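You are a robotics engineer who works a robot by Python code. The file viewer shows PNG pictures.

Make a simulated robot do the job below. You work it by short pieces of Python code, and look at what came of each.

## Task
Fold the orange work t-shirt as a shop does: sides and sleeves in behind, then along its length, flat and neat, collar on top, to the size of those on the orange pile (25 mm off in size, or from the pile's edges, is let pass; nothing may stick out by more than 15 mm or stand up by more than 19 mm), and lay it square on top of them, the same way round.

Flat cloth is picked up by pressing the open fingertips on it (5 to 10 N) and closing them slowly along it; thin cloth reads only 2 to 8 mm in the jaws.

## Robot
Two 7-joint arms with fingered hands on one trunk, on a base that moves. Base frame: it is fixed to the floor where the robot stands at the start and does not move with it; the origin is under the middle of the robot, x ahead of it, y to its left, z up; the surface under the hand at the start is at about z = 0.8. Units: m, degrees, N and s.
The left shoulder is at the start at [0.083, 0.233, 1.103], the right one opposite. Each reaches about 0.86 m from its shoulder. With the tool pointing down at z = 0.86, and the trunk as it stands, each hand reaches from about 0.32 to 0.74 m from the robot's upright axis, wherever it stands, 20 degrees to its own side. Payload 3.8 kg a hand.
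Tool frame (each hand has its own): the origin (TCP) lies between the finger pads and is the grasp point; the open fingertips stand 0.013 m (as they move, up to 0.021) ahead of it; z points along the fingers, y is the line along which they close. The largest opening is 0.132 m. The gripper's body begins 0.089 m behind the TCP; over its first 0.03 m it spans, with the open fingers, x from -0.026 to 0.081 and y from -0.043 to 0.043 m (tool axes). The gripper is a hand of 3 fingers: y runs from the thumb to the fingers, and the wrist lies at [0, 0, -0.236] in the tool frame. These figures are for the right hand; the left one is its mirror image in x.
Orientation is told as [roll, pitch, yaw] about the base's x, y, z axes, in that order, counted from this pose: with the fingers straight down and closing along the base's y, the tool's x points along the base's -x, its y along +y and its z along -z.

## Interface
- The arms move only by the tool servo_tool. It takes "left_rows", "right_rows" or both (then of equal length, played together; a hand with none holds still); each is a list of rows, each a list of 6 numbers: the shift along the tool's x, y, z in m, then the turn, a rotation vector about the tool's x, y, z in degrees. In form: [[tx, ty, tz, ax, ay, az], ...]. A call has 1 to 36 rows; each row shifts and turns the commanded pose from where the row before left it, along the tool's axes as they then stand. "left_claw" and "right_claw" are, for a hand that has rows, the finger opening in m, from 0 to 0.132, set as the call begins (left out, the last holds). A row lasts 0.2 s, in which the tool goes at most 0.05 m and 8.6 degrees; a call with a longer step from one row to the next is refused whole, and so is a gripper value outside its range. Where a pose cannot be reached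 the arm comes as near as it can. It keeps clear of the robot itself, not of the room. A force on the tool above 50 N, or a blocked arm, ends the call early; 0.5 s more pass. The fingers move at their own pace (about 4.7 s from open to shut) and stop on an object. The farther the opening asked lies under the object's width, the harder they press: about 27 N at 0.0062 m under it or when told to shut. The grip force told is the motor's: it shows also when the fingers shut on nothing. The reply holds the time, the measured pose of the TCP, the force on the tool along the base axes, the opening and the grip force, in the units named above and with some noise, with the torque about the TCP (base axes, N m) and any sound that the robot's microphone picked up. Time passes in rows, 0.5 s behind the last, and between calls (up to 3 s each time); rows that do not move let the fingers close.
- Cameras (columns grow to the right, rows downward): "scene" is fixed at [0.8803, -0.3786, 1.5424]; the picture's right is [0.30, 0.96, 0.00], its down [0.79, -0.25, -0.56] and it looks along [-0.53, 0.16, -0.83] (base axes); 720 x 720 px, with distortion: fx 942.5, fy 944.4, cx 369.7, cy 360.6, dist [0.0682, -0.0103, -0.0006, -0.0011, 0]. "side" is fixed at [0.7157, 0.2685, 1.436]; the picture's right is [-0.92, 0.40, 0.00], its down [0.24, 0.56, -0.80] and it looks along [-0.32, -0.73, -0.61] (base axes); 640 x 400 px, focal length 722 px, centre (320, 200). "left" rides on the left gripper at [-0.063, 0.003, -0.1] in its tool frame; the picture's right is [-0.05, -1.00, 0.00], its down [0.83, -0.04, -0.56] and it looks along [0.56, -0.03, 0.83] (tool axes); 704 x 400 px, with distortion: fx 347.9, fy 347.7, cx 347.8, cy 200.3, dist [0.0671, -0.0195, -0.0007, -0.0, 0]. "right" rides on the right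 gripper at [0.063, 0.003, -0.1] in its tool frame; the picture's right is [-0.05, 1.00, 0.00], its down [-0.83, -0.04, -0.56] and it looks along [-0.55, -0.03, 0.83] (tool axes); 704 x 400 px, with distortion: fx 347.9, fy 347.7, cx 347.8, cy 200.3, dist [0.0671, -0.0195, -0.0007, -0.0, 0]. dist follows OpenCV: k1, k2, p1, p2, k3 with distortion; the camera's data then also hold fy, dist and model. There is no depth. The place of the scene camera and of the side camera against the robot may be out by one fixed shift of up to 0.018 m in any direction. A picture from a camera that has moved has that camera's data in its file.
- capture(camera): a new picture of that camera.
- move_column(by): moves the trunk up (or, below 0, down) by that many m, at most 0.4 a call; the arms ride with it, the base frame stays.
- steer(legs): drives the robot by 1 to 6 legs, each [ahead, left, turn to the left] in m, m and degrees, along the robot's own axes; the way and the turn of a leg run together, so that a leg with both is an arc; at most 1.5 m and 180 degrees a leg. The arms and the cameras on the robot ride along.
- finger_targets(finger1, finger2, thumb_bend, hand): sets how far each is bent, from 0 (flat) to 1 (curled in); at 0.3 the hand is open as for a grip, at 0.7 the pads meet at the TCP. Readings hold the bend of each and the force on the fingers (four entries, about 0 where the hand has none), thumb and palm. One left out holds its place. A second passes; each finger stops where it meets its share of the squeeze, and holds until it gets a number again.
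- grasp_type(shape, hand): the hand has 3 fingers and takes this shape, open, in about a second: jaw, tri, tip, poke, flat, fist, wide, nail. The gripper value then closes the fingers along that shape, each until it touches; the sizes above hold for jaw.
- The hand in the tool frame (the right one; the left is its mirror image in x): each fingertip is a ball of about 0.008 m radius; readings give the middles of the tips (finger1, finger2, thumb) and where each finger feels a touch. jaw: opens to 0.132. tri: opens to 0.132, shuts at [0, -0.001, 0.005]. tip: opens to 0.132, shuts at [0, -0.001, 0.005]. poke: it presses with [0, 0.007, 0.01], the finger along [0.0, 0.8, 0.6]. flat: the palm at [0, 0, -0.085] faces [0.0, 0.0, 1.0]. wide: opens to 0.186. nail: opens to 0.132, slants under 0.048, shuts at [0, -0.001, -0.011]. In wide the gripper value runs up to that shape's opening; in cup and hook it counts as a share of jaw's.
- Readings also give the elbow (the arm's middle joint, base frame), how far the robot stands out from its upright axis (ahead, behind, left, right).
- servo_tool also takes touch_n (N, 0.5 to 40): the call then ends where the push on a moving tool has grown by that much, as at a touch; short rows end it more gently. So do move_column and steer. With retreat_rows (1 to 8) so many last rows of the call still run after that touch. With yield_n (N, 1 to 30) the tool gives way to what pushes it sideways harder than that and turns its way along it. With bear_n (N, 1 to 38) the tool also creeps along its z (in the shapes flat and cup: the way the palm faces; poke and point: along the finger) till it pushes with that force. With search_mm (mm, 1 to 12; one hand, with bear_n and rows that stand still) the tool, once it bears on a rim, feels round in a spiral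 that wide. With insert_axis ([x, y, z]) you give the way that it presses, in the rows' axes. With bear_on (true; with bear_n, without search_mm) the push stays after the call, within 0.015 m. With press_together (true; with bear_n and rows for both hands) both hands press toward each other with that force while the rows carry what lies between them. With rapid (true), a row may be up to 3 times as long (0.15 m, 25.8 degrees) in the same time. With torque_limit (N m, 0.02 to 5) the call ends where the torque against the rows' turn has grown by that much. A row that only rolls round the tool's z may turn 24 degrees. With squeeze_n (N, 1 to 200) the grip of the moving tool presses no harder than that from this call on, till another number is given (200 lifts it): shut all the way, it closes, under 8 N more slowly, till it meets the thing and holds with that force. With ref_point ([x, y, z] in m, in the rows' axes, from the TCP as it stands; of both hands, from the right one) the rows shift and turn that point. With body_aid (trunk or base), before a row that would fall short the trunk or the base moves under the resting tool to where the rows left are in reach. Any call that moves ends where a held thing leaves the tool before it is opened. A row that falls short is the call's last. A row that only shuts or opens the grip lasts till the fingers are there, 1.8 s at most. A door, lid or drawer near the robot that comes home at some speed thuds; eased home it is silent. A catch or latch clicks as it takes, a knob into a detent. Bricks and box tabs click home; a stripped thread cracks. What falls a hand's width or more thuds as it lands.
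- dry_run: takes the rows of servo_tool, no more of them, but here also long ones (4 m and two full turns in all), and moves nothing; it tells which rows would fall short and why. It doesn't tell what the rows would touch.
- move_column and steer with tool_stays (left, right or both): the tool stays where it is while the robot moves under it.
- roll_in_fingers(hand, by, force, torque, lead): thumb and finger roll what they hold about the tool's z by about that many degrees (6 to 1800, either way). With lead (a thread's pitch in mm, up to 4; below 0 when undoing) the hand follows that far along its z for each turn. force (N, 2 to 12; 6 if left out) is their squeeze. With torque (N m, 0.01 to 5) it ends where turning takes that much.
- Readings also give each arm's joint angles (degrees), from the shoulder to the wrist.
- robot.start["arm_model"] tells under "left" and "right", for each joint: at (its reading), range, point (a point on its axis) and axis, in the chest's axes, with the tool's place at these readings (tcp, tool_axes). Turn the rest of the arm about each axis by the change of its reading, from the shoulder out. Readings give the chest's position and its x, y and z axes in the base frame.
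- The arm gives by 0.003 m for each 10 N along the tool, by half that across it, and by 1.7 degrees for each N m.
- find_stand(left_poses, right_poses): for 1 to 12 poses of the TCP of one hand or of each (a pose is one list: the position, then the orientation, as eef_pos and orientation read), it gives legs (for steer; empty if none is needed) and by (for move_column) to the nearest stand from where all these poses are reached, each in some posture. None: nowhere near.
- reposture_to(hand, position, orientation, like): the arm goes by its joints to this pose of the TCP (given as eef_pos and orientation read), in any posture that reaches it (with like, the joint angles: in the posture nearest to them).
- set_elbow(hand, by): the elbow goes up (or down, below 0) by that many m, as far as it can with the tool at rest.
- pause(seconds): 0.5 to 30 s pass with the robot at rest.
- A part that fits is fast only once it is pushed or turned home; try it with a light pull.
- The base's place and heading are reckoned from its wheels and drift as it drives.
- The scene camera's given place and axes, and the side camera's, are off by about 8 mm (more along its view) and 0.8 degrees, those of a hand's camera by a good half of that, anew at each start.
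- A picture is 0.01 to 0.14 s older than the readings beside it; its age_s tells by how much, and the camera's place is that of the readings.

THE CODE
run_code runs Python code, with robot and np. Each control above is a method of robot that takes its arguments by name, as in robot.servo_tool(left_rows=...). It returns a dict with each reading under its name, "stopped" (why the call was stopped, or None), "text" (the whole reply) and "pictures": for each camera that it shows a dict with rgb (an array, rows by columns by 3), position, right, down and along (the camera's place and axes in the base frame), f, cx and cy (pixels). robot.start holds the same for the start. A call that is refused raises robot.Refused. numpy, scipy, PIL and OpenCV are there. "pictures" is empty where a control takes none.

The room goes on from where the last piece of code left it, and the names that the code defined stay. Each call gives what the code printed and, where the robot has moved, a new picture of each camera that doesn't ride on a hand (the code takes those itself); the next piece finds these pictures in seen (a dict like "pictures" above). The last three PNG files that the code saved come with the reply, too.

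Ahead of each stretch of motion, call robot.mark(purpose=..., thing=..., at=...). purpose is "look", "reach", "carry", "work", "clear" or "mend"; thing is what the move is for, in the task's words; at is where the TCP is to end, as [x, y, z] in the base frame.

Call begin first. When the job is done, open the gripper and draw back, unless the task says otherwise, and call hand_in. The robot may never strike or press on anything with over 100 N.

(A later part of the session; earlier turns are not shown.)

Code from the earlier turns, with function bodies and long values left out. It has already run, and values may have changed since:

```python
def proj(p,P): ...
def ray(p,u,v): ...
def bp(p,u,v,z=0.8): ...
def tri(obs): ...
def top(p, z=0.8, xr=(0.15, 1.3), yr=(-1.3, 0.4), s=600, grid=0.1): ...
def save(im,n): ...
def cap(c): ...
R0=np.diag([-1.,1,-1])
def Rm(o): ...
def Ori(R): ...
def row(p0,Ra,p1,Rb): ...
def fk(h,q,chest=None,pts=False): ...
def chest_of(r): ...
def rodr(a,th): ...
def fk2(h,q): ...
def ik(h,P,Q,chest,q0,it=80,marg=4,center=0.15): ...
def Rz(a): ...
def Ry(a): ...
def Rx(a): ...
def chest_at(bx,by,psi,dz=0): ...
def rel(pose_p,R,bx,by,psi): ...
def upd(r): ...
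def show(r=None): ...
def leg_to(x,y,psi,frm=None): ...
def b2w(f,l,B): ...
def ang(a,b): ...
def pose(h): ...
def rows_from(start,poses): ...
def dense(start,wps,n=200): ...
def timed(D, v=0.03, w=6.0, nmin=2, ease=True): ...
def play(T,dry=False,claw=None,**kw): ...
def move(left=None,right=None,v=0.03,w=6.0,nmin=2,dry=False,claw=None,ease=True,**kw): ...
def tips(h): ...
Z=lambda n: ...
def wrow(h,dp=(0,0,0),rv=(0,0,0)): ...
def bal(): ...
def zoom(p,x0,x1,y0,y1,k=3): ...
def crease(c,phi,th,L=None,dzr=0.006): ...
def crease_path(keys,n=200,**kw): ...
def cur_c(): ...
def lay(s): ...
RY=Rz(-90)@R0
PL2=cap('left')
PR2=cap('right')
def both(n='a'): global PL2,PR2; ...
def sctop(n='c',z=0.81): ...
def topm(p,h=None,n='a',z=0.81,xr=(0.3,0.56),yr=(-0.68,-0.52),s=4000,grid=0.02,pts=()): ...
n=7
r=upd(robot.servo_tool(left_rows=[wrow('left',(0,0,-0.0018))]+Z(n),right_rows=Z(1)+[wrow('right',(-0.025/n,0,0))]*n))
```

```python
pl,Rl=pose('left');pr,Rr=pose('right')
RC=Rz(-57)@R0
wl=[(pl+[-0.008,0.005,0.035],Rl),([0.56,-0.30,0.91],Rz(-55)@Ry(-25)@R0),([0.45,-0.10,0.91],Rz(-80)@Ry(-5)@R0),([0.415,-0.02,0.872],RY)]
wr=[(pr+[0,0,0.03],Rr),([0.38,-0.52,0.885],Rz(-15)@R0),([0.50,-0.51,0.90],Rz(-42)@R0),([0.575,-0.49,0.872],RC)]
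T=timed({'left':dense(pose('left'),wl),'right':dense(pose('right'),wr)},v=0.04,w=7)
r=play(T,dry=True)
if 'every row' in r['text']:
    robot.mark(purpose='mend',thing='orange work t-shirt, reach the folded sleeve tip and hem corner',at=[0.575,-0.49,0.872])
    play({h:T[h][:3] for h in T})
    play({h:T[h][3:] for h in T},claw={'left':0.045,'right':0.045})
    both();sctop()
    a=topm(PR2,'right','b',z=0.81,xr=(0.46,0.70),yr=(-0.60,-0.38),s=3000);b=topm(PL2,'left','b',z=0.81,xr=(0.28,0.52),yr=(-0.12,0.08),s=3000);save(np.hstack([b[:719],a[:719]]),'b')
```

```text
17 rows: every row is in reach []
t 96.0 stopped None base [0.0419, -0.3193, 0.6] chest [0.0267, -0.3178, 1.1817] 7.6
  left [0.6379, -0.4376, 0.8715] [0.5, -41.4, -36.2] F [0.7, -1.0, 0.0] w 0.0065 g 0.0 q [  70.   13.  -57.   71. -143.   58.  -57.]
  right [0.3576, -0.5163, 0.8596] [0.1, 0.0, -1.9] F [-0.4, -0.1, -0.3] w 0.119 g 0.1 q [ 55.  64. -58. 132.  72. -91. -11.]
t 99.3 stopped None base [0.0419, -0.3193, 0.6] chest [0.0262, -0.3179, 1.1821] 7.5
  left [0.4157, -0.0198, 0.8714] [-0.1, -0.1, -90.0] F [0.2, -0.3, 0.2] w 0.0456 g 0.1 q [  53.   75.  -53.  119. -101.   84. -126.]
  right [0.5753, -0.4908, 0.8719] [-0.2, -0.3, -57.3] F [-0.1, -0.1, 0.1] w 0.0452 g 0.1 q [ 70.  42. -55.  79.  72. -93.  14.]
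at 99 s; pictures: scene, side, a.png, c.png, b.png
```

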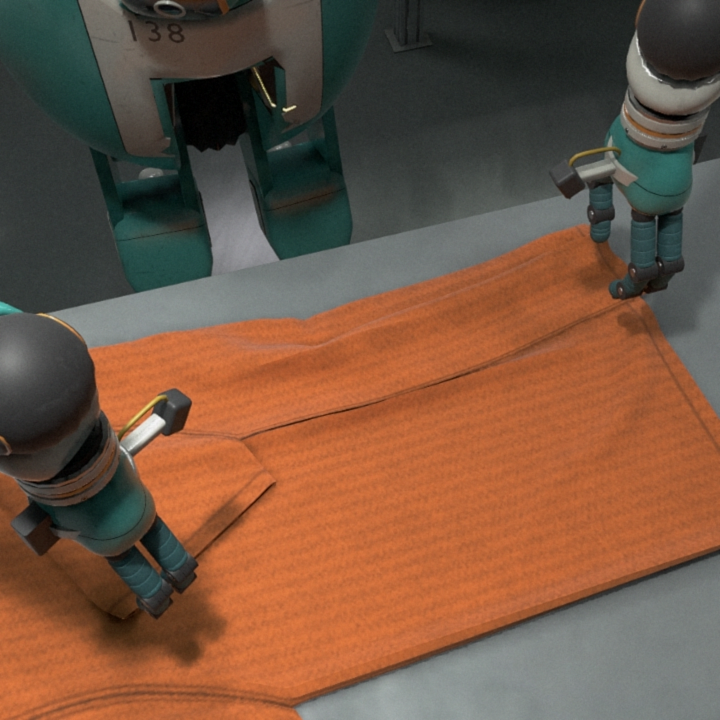

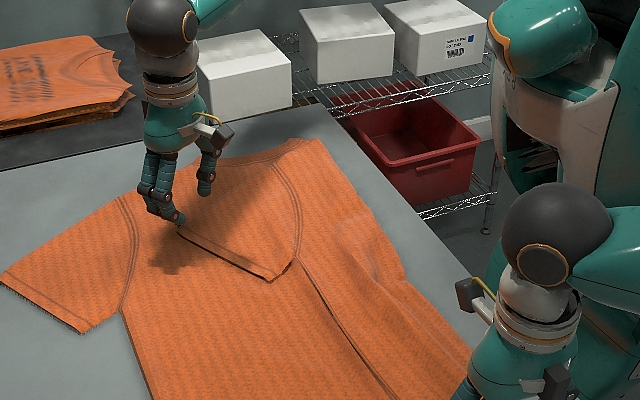

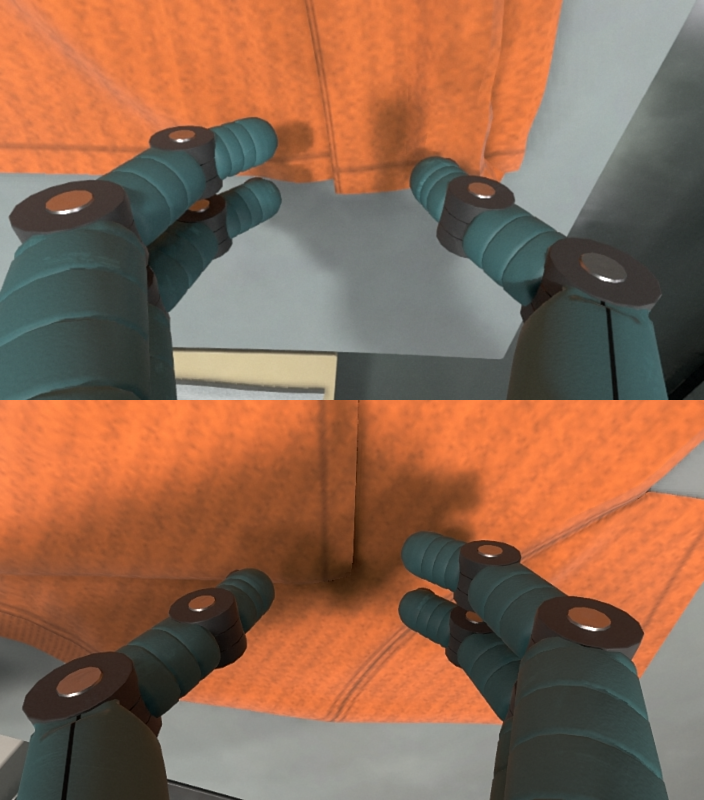

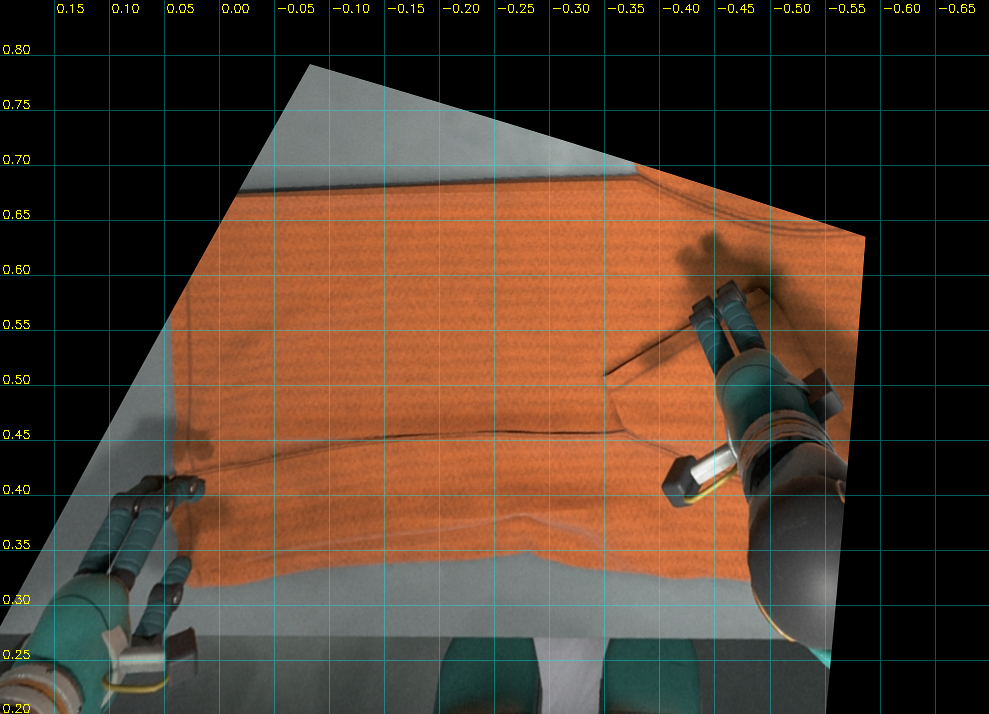

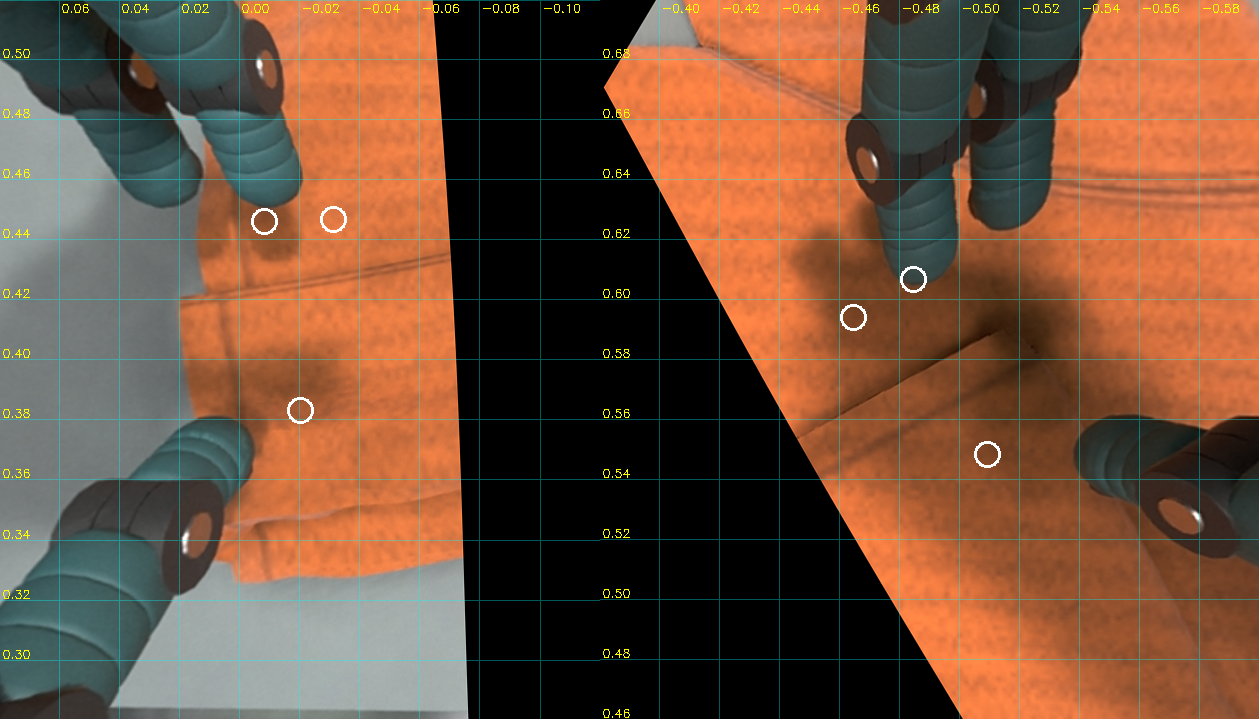

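```python
RCr=Rz(29)@Ry(-0.8)@RY; RCl=Rz(9)@Ry(-0.8)@RY
move([([0.412,-0.008,0.845],RCl),([0.412,-0.008,0.822],RCl)],[([0.568,-0.503,0.845],RCr),([0.568,-0.503,0.826],RCr)],v=0.012)
r=upd(robot.servo_tool(left_rows=Z(14),right_rows=Z(14),bear_n=2.5));show(r);bal();both()
```

```text
t 101.1 stopped None base [0.0419, -0.3193, 0.6] chest [0.0262, -0.3178, 1.1821] 7.5
  left [0.4124, -0.0083, 0.8223] [0.7, 0.0, -81.4] F [0.0, -0.8, 0.4] w 0.0456 g 0.1 q [  47.   73.  -55.  116. -107.   79. -119.]
  right [0.5679, -0.5027, 0.8259] [0.9, 0.0, -60.9] F [-0.1, 0.0, 0.1] w 0.0452 g 0.0 q [ 65.  42. -56.  79.  69. -88.  16.]
t 104.4 stopped None base [0.0419, -0.3193, 0.6] chest [0.0257, -0.3179, 1.1822] 7.5
  left [0.412, -0.0081, 0.815] [0.6, 0.0, -81.4] F [-0.1, -0.1, 2.8] w 0.0452 g 0.1 q [  47.   73.  -55.  116. -108.   79. -119.]
  right [0.568, -0.5031, 0.819] [0.8, 0.0, -60.8] F [0.0, -0.4, 2.8] w 0.0452 g 0.0 q [ 64.  42. -56.  78.  69. -88.  16.]
left F [-0.1 -0.1  2.8] T [0.01 0.06 0.  ] cop [-0.021  0.004] ff [0.0, 0.0, 0.0, 0.0, 0.1, 0.0]
right F [ 0.  -0.4  2.8] T [-0.03  0.07  0.01] cop [-0.025 -0.011] ff [0.0, 0.0, 0.0, 0.0, 0.0, 0.1]
at 104 s; pictures: scene, side, a.png
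```

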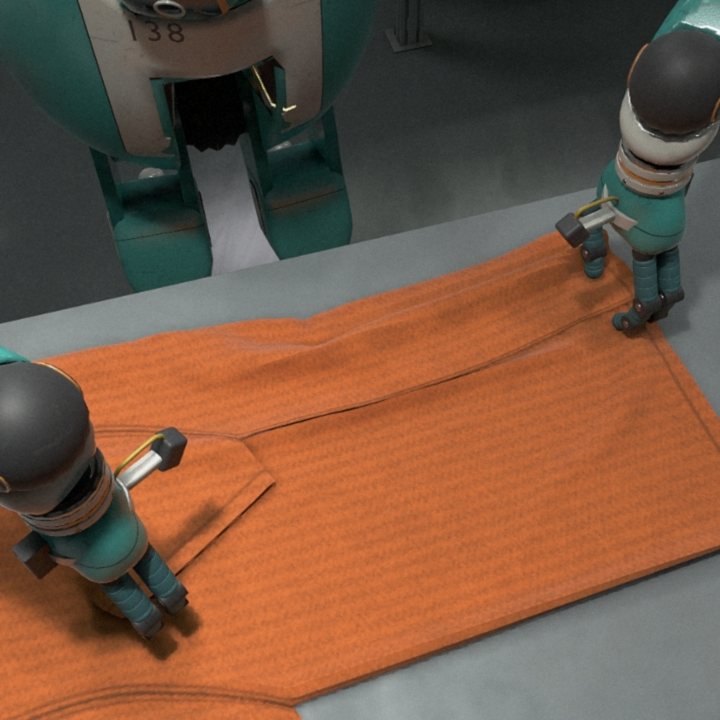

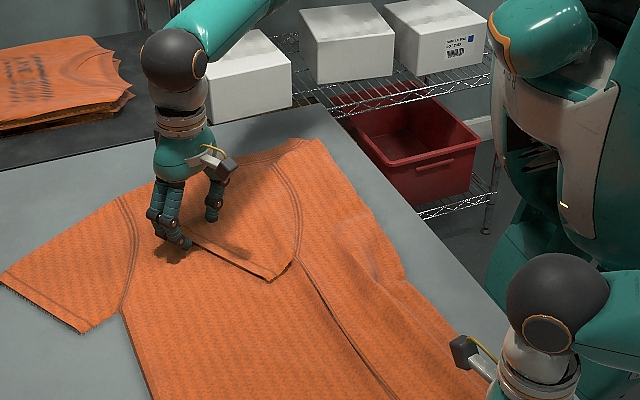

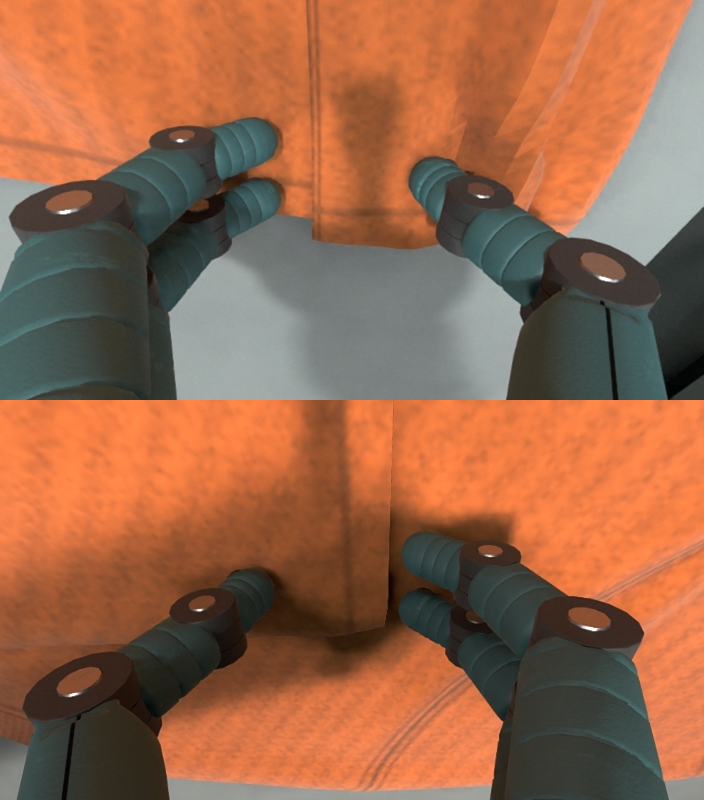

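```python
robot.mark(purpose='mend',thing='orange work t-shirt, pinch the folded side alone',at=[0.548,-0.514,0.819])
rw=[[0,-0.0125/4.5,0,0,0,0]]*4+[[0,-0.0125/9,0,0,0,0]]
r=upd(robot.servo_tool(left_rows=rw,right_rows=rw,left_claw=0.02,right_claw=0.02));show(r);bal();both();sctop()
save(np.hstack([zoom(PL2,240,480,80,280),zoom(PR2,240,480,80,280)]),'b')
```

```text
t 105.9 stopped None base [0.042, -0.3193, 0.6] chest [0.026, -0.3178, 1.1822] 7.5
  left [0.3999, -0.0097, 0.8152] [0.8, 0.0, -81.4] F [0.1, 0.0, 0.4] w 0.0116 g 2.7 q [  46.   74.  -55.  118. -108.   78. -118.]
  right [0.5579, -0.509, 0.8187] [0.9, 0.0, -60.9] F [0.3, 0.0, 0.8] w 0.0116 g 3.3 q [ 63.  44. -55.  82.  69. -88.  17.]
left F [0.1 0.  0.4] T [-0.02 -0.01  0.  ] cop [ 0.02 -0.04] ff [0.1, 0.1, 0.0, 0.0, 0.1, 0.1]
right F [0.3 0.  0.8] T [ 0.01 -0.01  0.01] cop [0.012 0.012] ff [0.0, 0.1, 0.0, 0.0, 0.1, 0.0]
at 107 s; pictures: scene, side, a.png, c.png, b.png
```

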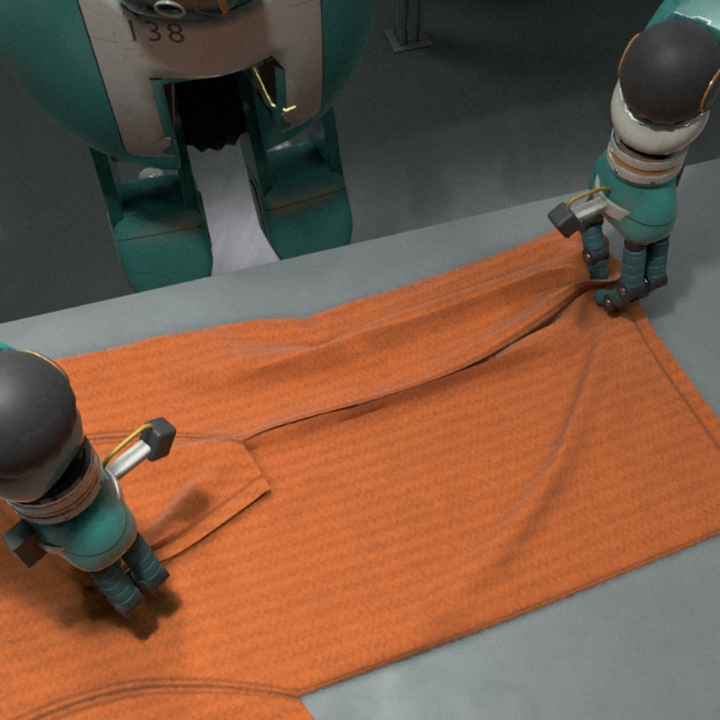

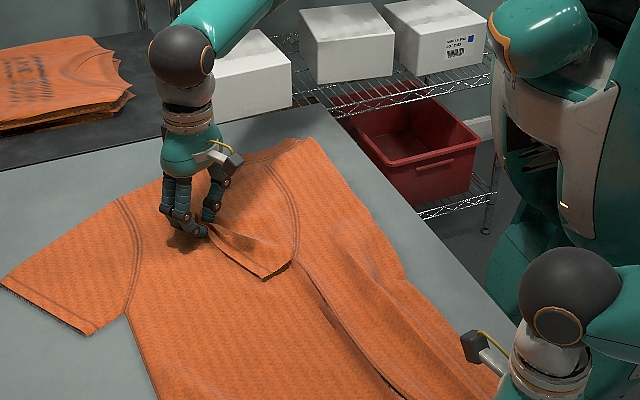

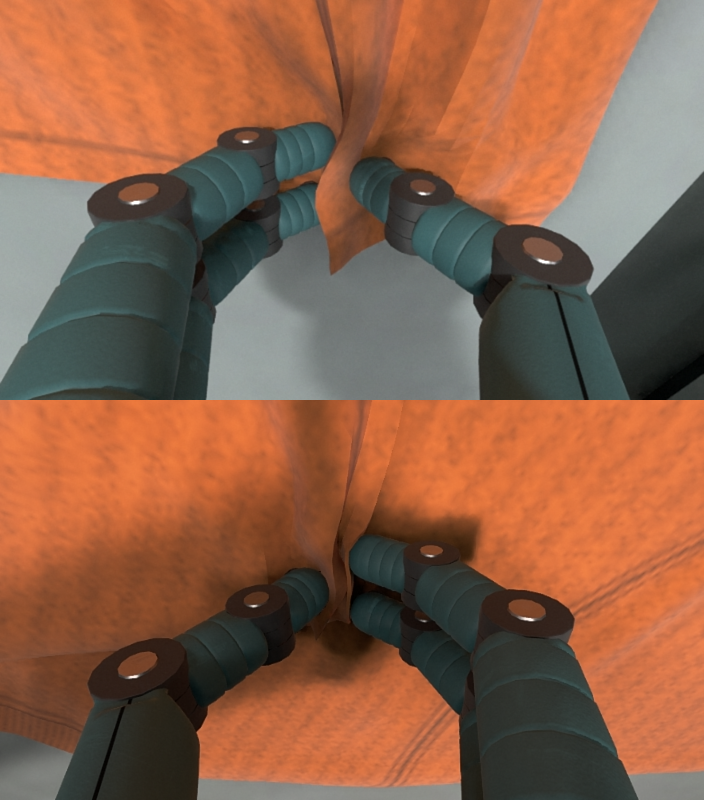

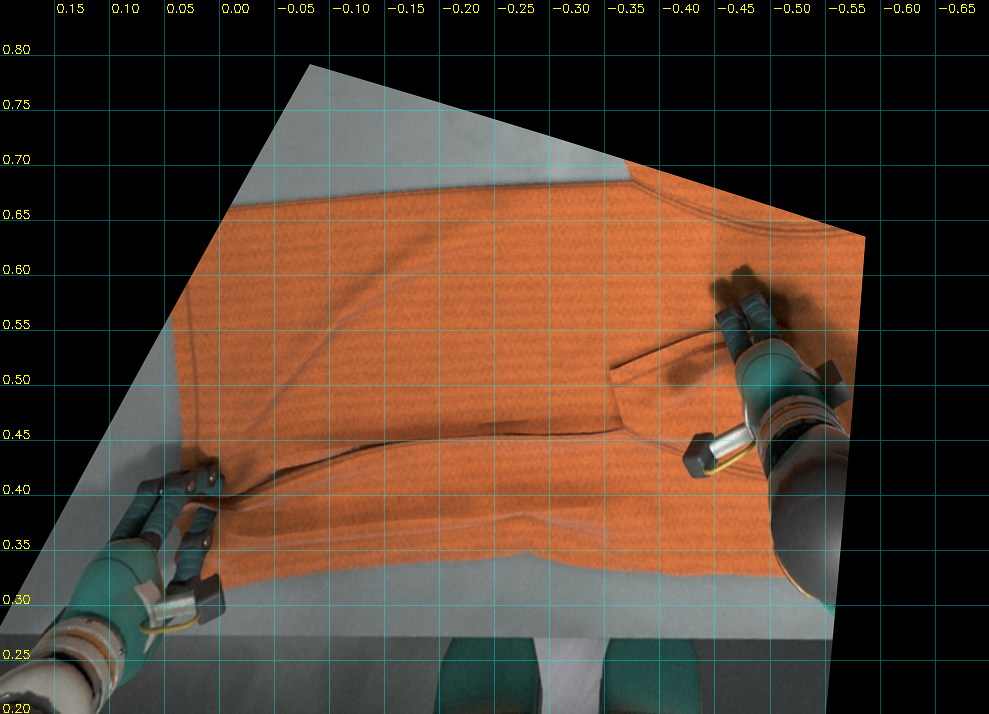

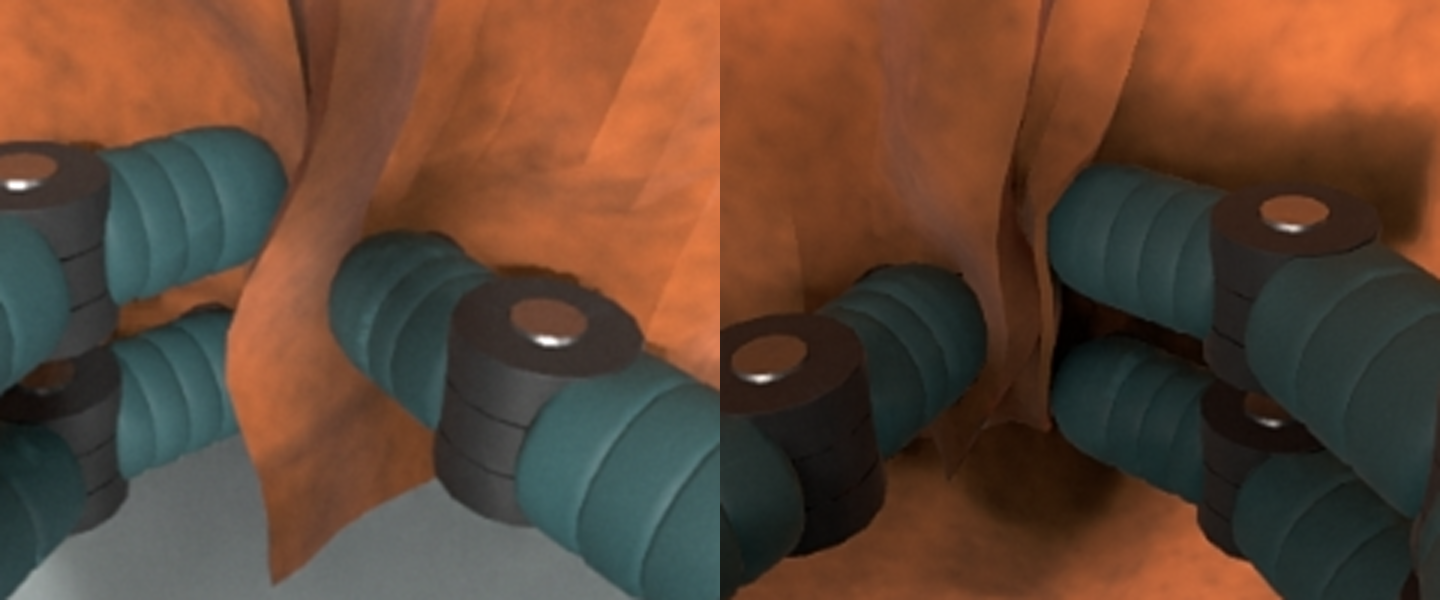

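```python
r=upd(robot.servo_tool(left_rows=Z(3),right_rows=Z(3),left_claw=0,right_claw=0));show(r)
pl,Rl=pose('left');pr,Rr=pose('right');GLp,GRp=pl.copy(),pr.copy()
move([(pl+[-0.006,0,0.03],Rl)],[(pr+[-0.004,0,0.04],Rr)],v=0.012)
both();sctop()
save(np.hstack([zoom(PL2,240,480,80,280),zoom(PR2,240,480,80,280)]),'b')
```

```text
t 107.7 stopped None base [0.0419, -0.3193, 0.6] chest [0.026, -0.3179, 1.1822] 7.5
  left [0.4001, -0.0099, 0.8152] [0.8, 0.0, -81.4] F [0.2, -0.4, 0.4] w 0.0071 g 27.4 q [  46.   74.  -55.  118. -108.   78. -118.]
  right [0.5577, -0.5098, 0.8186] [0.9, 0.0, -60.8] F [-0.2, 0.0, 0.4] w 0.0071 g 27.0 q [ 63.  44. -55.  82.  69. -88.  17.]
t 109.4 stopped None base [0.0419, -0.3193, 0.6] chest [0.0261, -0.3179, 1.1822] 7.5
  left [0.394, -0.0096, 0.8452] [0.8, 0.0, -81.4] F [0.5, -0.7, -0.1] w 0.0065 g 27.5 q [  47.   77.  -53.  122. -105.   80. -116.]
  right [0.5532, -0.5092, 0.8585] [1.0, 0.1, -60.9] F [-0.3, 0.0, -0.3] w 0.0068 g 27.1 q [ 65.  46. -53.  86.  71. -92.  19.]
at 111 s; pictures: scene, side, a.png, c.png, b.png
```

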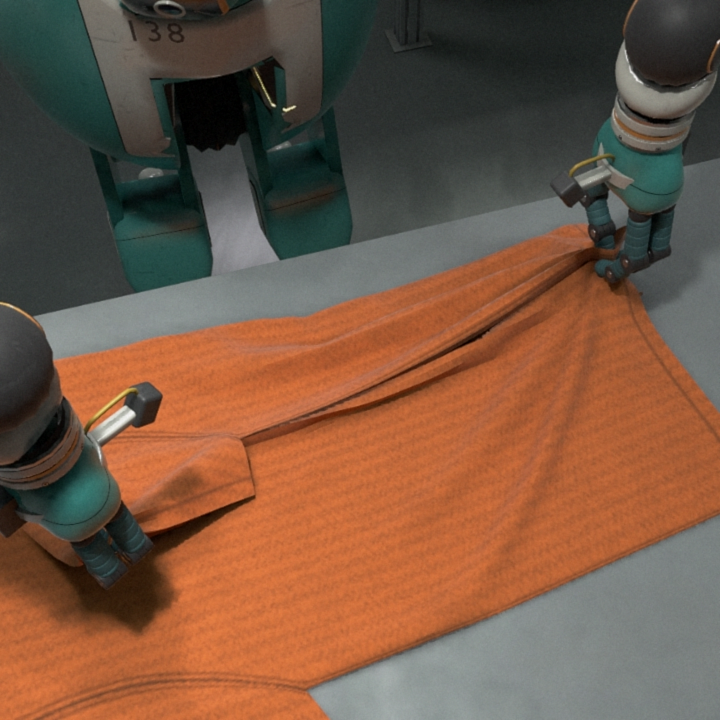

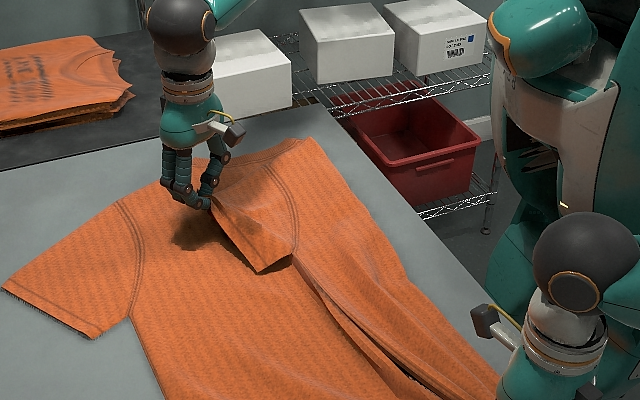

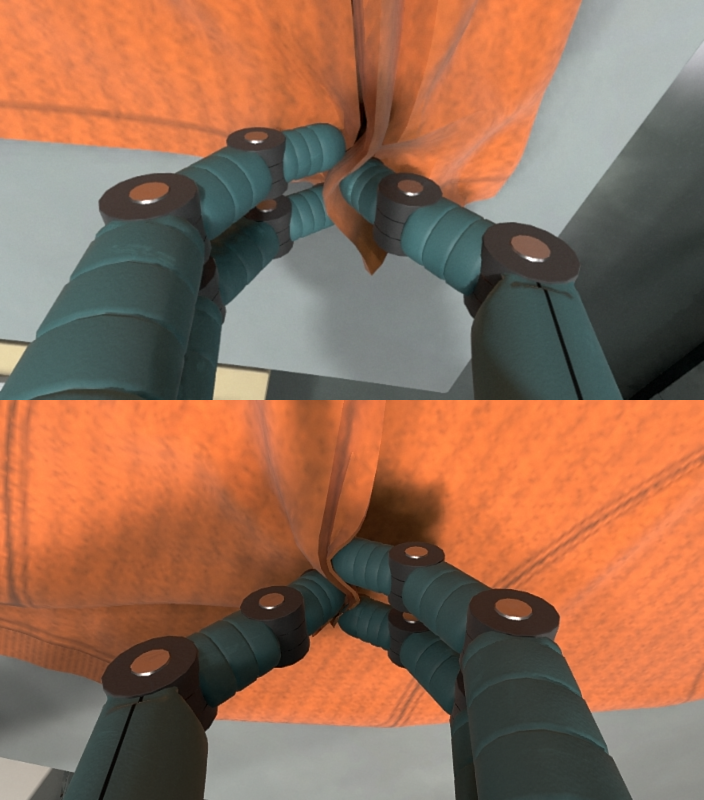

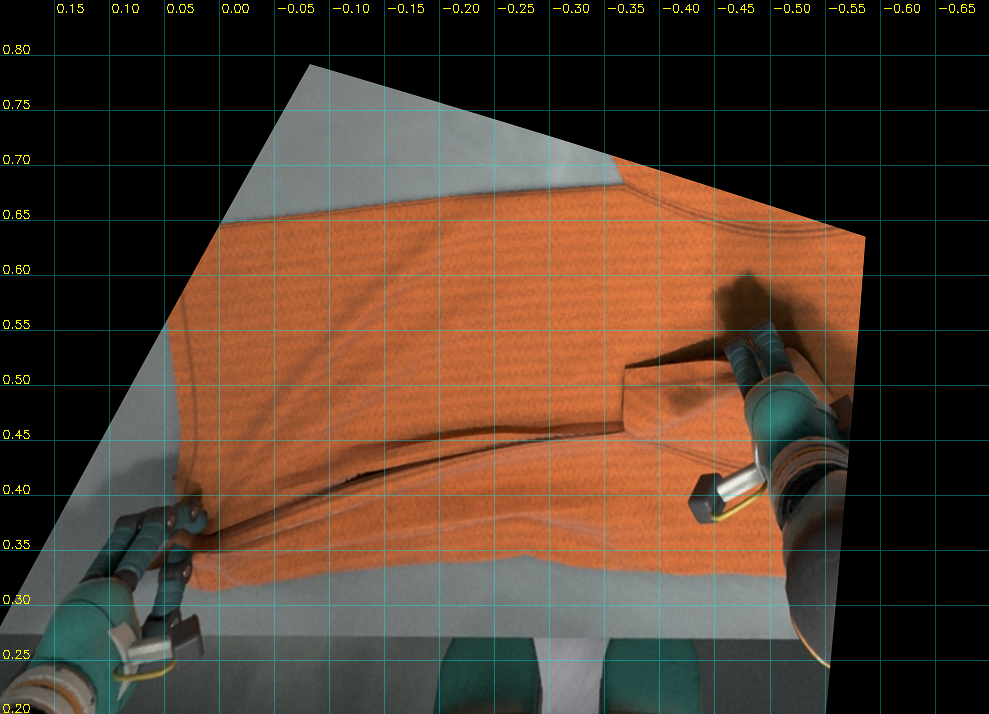

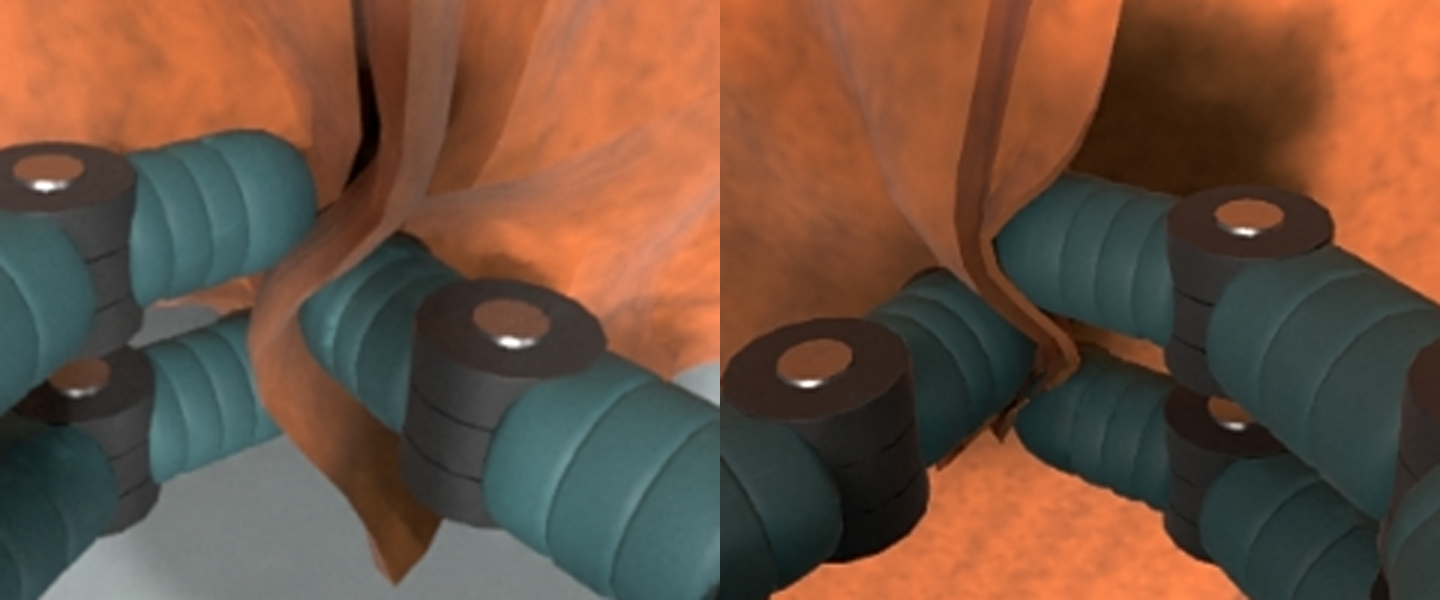

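```python
pl,Rl=pose('left')
move([([0.402,-0.009,0.827],Rl)],v=0.008)
r=upd(robot.servo_tool(left_rows=Z(4),left_claw=0.019));show(r)
both();sctop();save(zoom(PL2,240,480,60,300,4),'b')
```

```text
t 112.0 stopped None base [0.0419, -0.3193, 0.6] chest [0.0261, -0.3179, 1.1822] 7.5
  left [0.4019, -0.0093, 0.826] [0.7, 0.0, -81.4] F [0.1, -0.2, 0.1] w 0.0065 g 26.8 q [  47.   75.  -54.  119. -107.   79. -118.]
  right [0.5533, -0.5091, 0.8582] [1.0, 0.1, -60.9] F [-0.1, -0.2, -0.3] w 0.0068 g 26.9 q [ 65.  46. -53.  86.  71. -92.  19.]
t 113.5 stopped None base [0.0419, -0.3193, 0.6] chest [0.0261, -0.3179, 1.1822] 7.5
  left [0.4019, -0.0093, 0.8262] [0.7, 0.0, -81.4] F [0.1, 0.0, -0.1] w 0.0184 g 0.1 q [  47.   75.  -54.  119. -107.   79. -118.]
  right [0.5533, -0.5091, 0.8582] [0.9, 0.1, -60.9] F [-0.4, -0.2, -0.3] w 0.0068 g 27.4 q [ 65.  46. -53.  86.  71. -92.  19.]
at 114 s; pictures: scene, side, a.png, c.png, b.png
```

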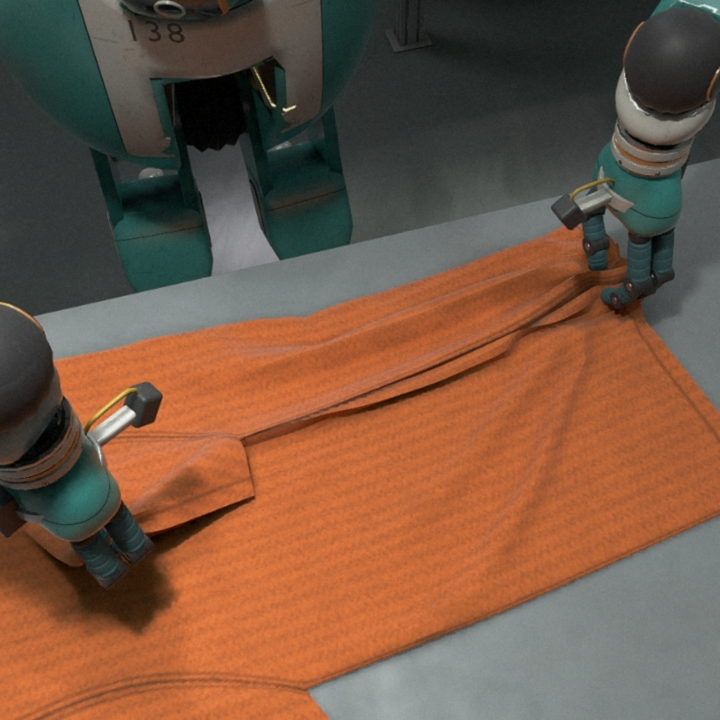

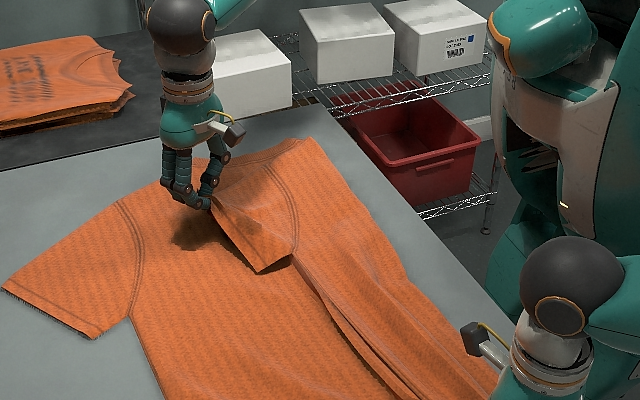

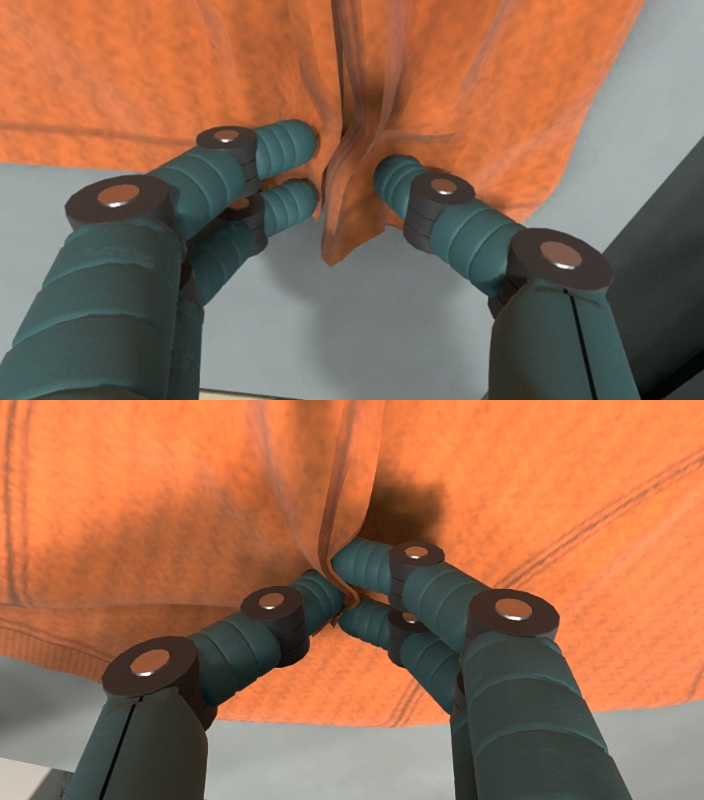

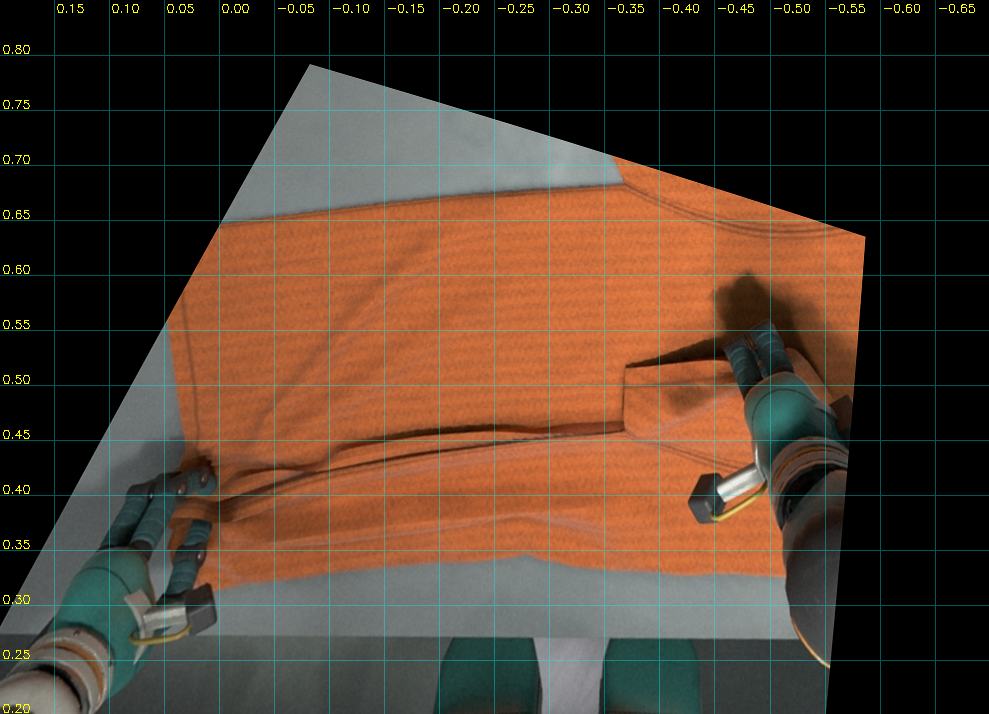

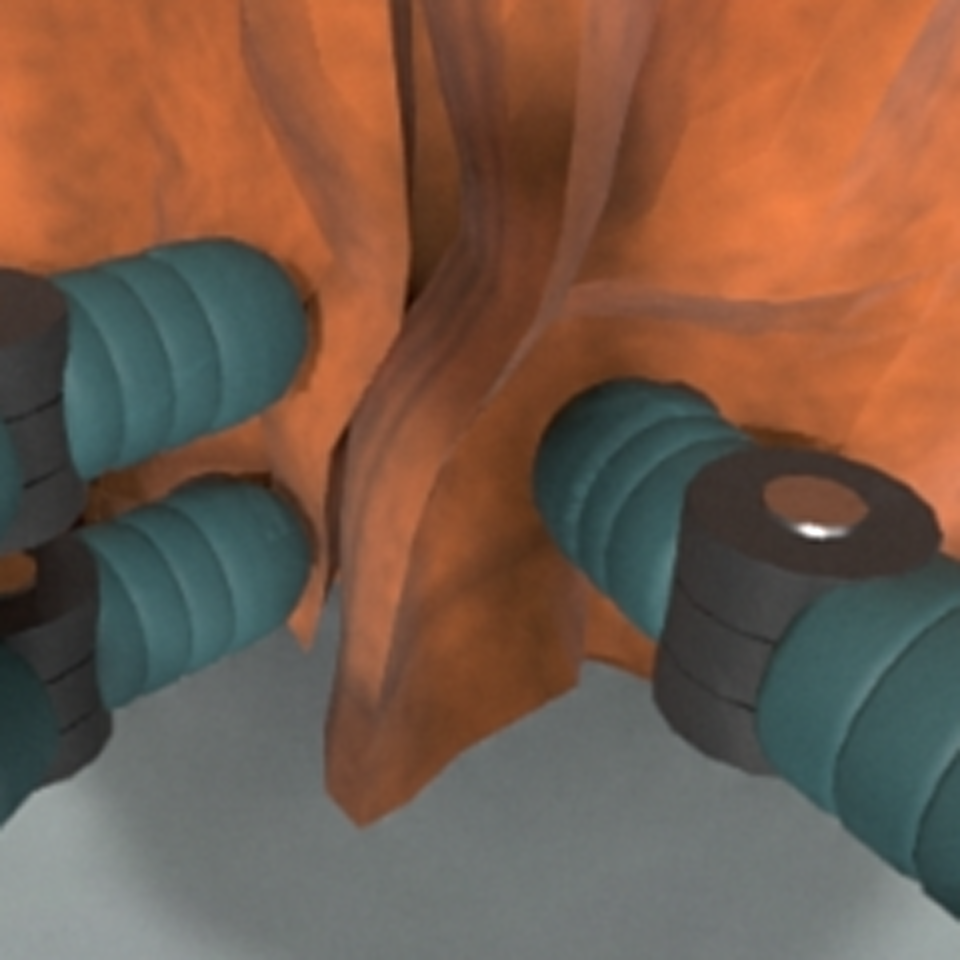

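```python
sc=seen['scene']
save(zoom(sc,540,680,220,340,7),'a')
def aty(p,u,v,y):
    o,d=ray(p,u,v);return o+d*(y-o[1])/d[1]
print('hem of back', bp(PL2,60,164,0.806), bp(PL2,540,215,0.806))
for y in (0.0,0.005,0.01,0.015,0.02): print(y,'flap corner',aty(PL2,330,266,y),'ridge end',aty(PL2,316,222,y),'flap hem mid',aty(PL2,385,231,y))
print(tips('left'))
```

```text
hem of back [0.51  0.014 0.806] [ 0.319 -0.002  0.806]
0.0 flap corner [0.405 0.    0.853] ridge end [0.411 0.    0.834] flap hem mid [0.387 0.    0.832]
0.005 flap corner [0.404 0.005 0.848] ridge end [0.411 0.005 0.828] flap hem mid [0.385 0.005 0.826]
0.01 flap corner [0.404 0.01  0.843] ridge end [0.41  0.01  0.821] flap hem mid [0.383 0.01  0.819]
0.015 flap corner [0.403 0.015 0.838] ridge end [0.41  0.015 0.815] flap hem mid [0.381 0.015 0.813]
0.02 flap corner [0.403 0.02  0.833] ridge end [0.41  0.02  0.808] flap hem mid [0.379 0.02  0.806]
[[ 0.421 -0.018  0.821]
 [ 0.417  0.006  0.82 ]
 [ 0.383 -0.012  0.822]]
at 114 s; pictures: a.png
```

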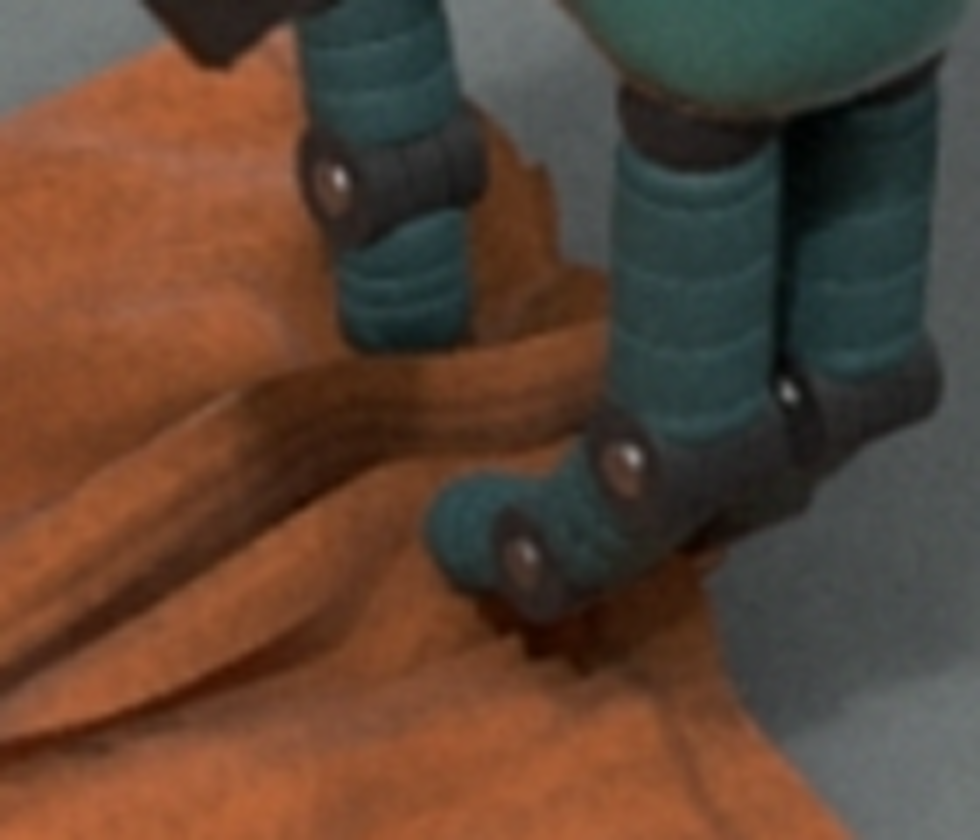

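```python
move([([0.402,0.003,0.835],Rl)],v=0.008)
r=upd(robot.servo_tool(left_rows=Z(5),left_claw=0));show(r)
a=zoom(cap('left'),240,480,60,300,3)
move([([0.385,0.003,0.862],Rl)],v=0.01)
both();sctop();save(np.hstack([a,zoom(PL2,240,480,60,300,3)]),'b')
```

```text
t 114.4 stopped None base [0.0419, -0.3193, 0.6] chest [0.0261, -0.3179, 1.1822] 7.5
  left [0.4019, 0.003, 0.8353] [0.7, 0.0, -81.4] F [0.3, -0.8, -0.1] w 0.0184 g 0.1 q [  46.   77.  -54.  119. -105.   79. -120.]
  right [0.5533, -0.5092, 0.8581] [0.9, 0.1, -60.9] F [-0.2, -0.1, -0.4] w 0.0068 g 26.7 q [ 65.  46. -53.  86.  71. -92.  19.]
t 116.0 stopped None base [0.0419, -0.3193, 0.6] chest [0.0261, -0.3179, 1.1822] 7.5
  left [0.4019, 0.003, 0.8353] [0.7, 0.0, -81.4] F [0.4, -0.6, -0.1] w 0.0 g 27.0 q [  46.   77.  -54.  119. -105.   79. -120.]
  right [0.5532, -0.5092, 0.8582] [0.9, 0.1, -60.9] F [-0.2, -0.2, -0.3] w 0.0068 g 26.3 q [ 65.  46. -53.  86.  71. -92.  19.]
t 118.4 stopped None base [0.0419, -0.3193, 0.6] chest [0.0261, -0.3179, 1.1822] 7.5
  left [0.3852, 0.0031, 0.8617] [0.7, 0.0, -81.4] F [-0.1, -0.8, 0.1] w 0.0 g 27.6 q [  47.   81.  -52.  124. -102.   80. -118.]
  right [0.5533, -0.5092, 0.8581] [0.9, 0.1, -60.9] F [-0.3, -0.2, -0.4] w 0.0068 g 26.7 q [ 65.  46. -53.  86.  71. -92.  19.]
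at 120 s; pictures: scene, side, a.png, c.png, b.png
```

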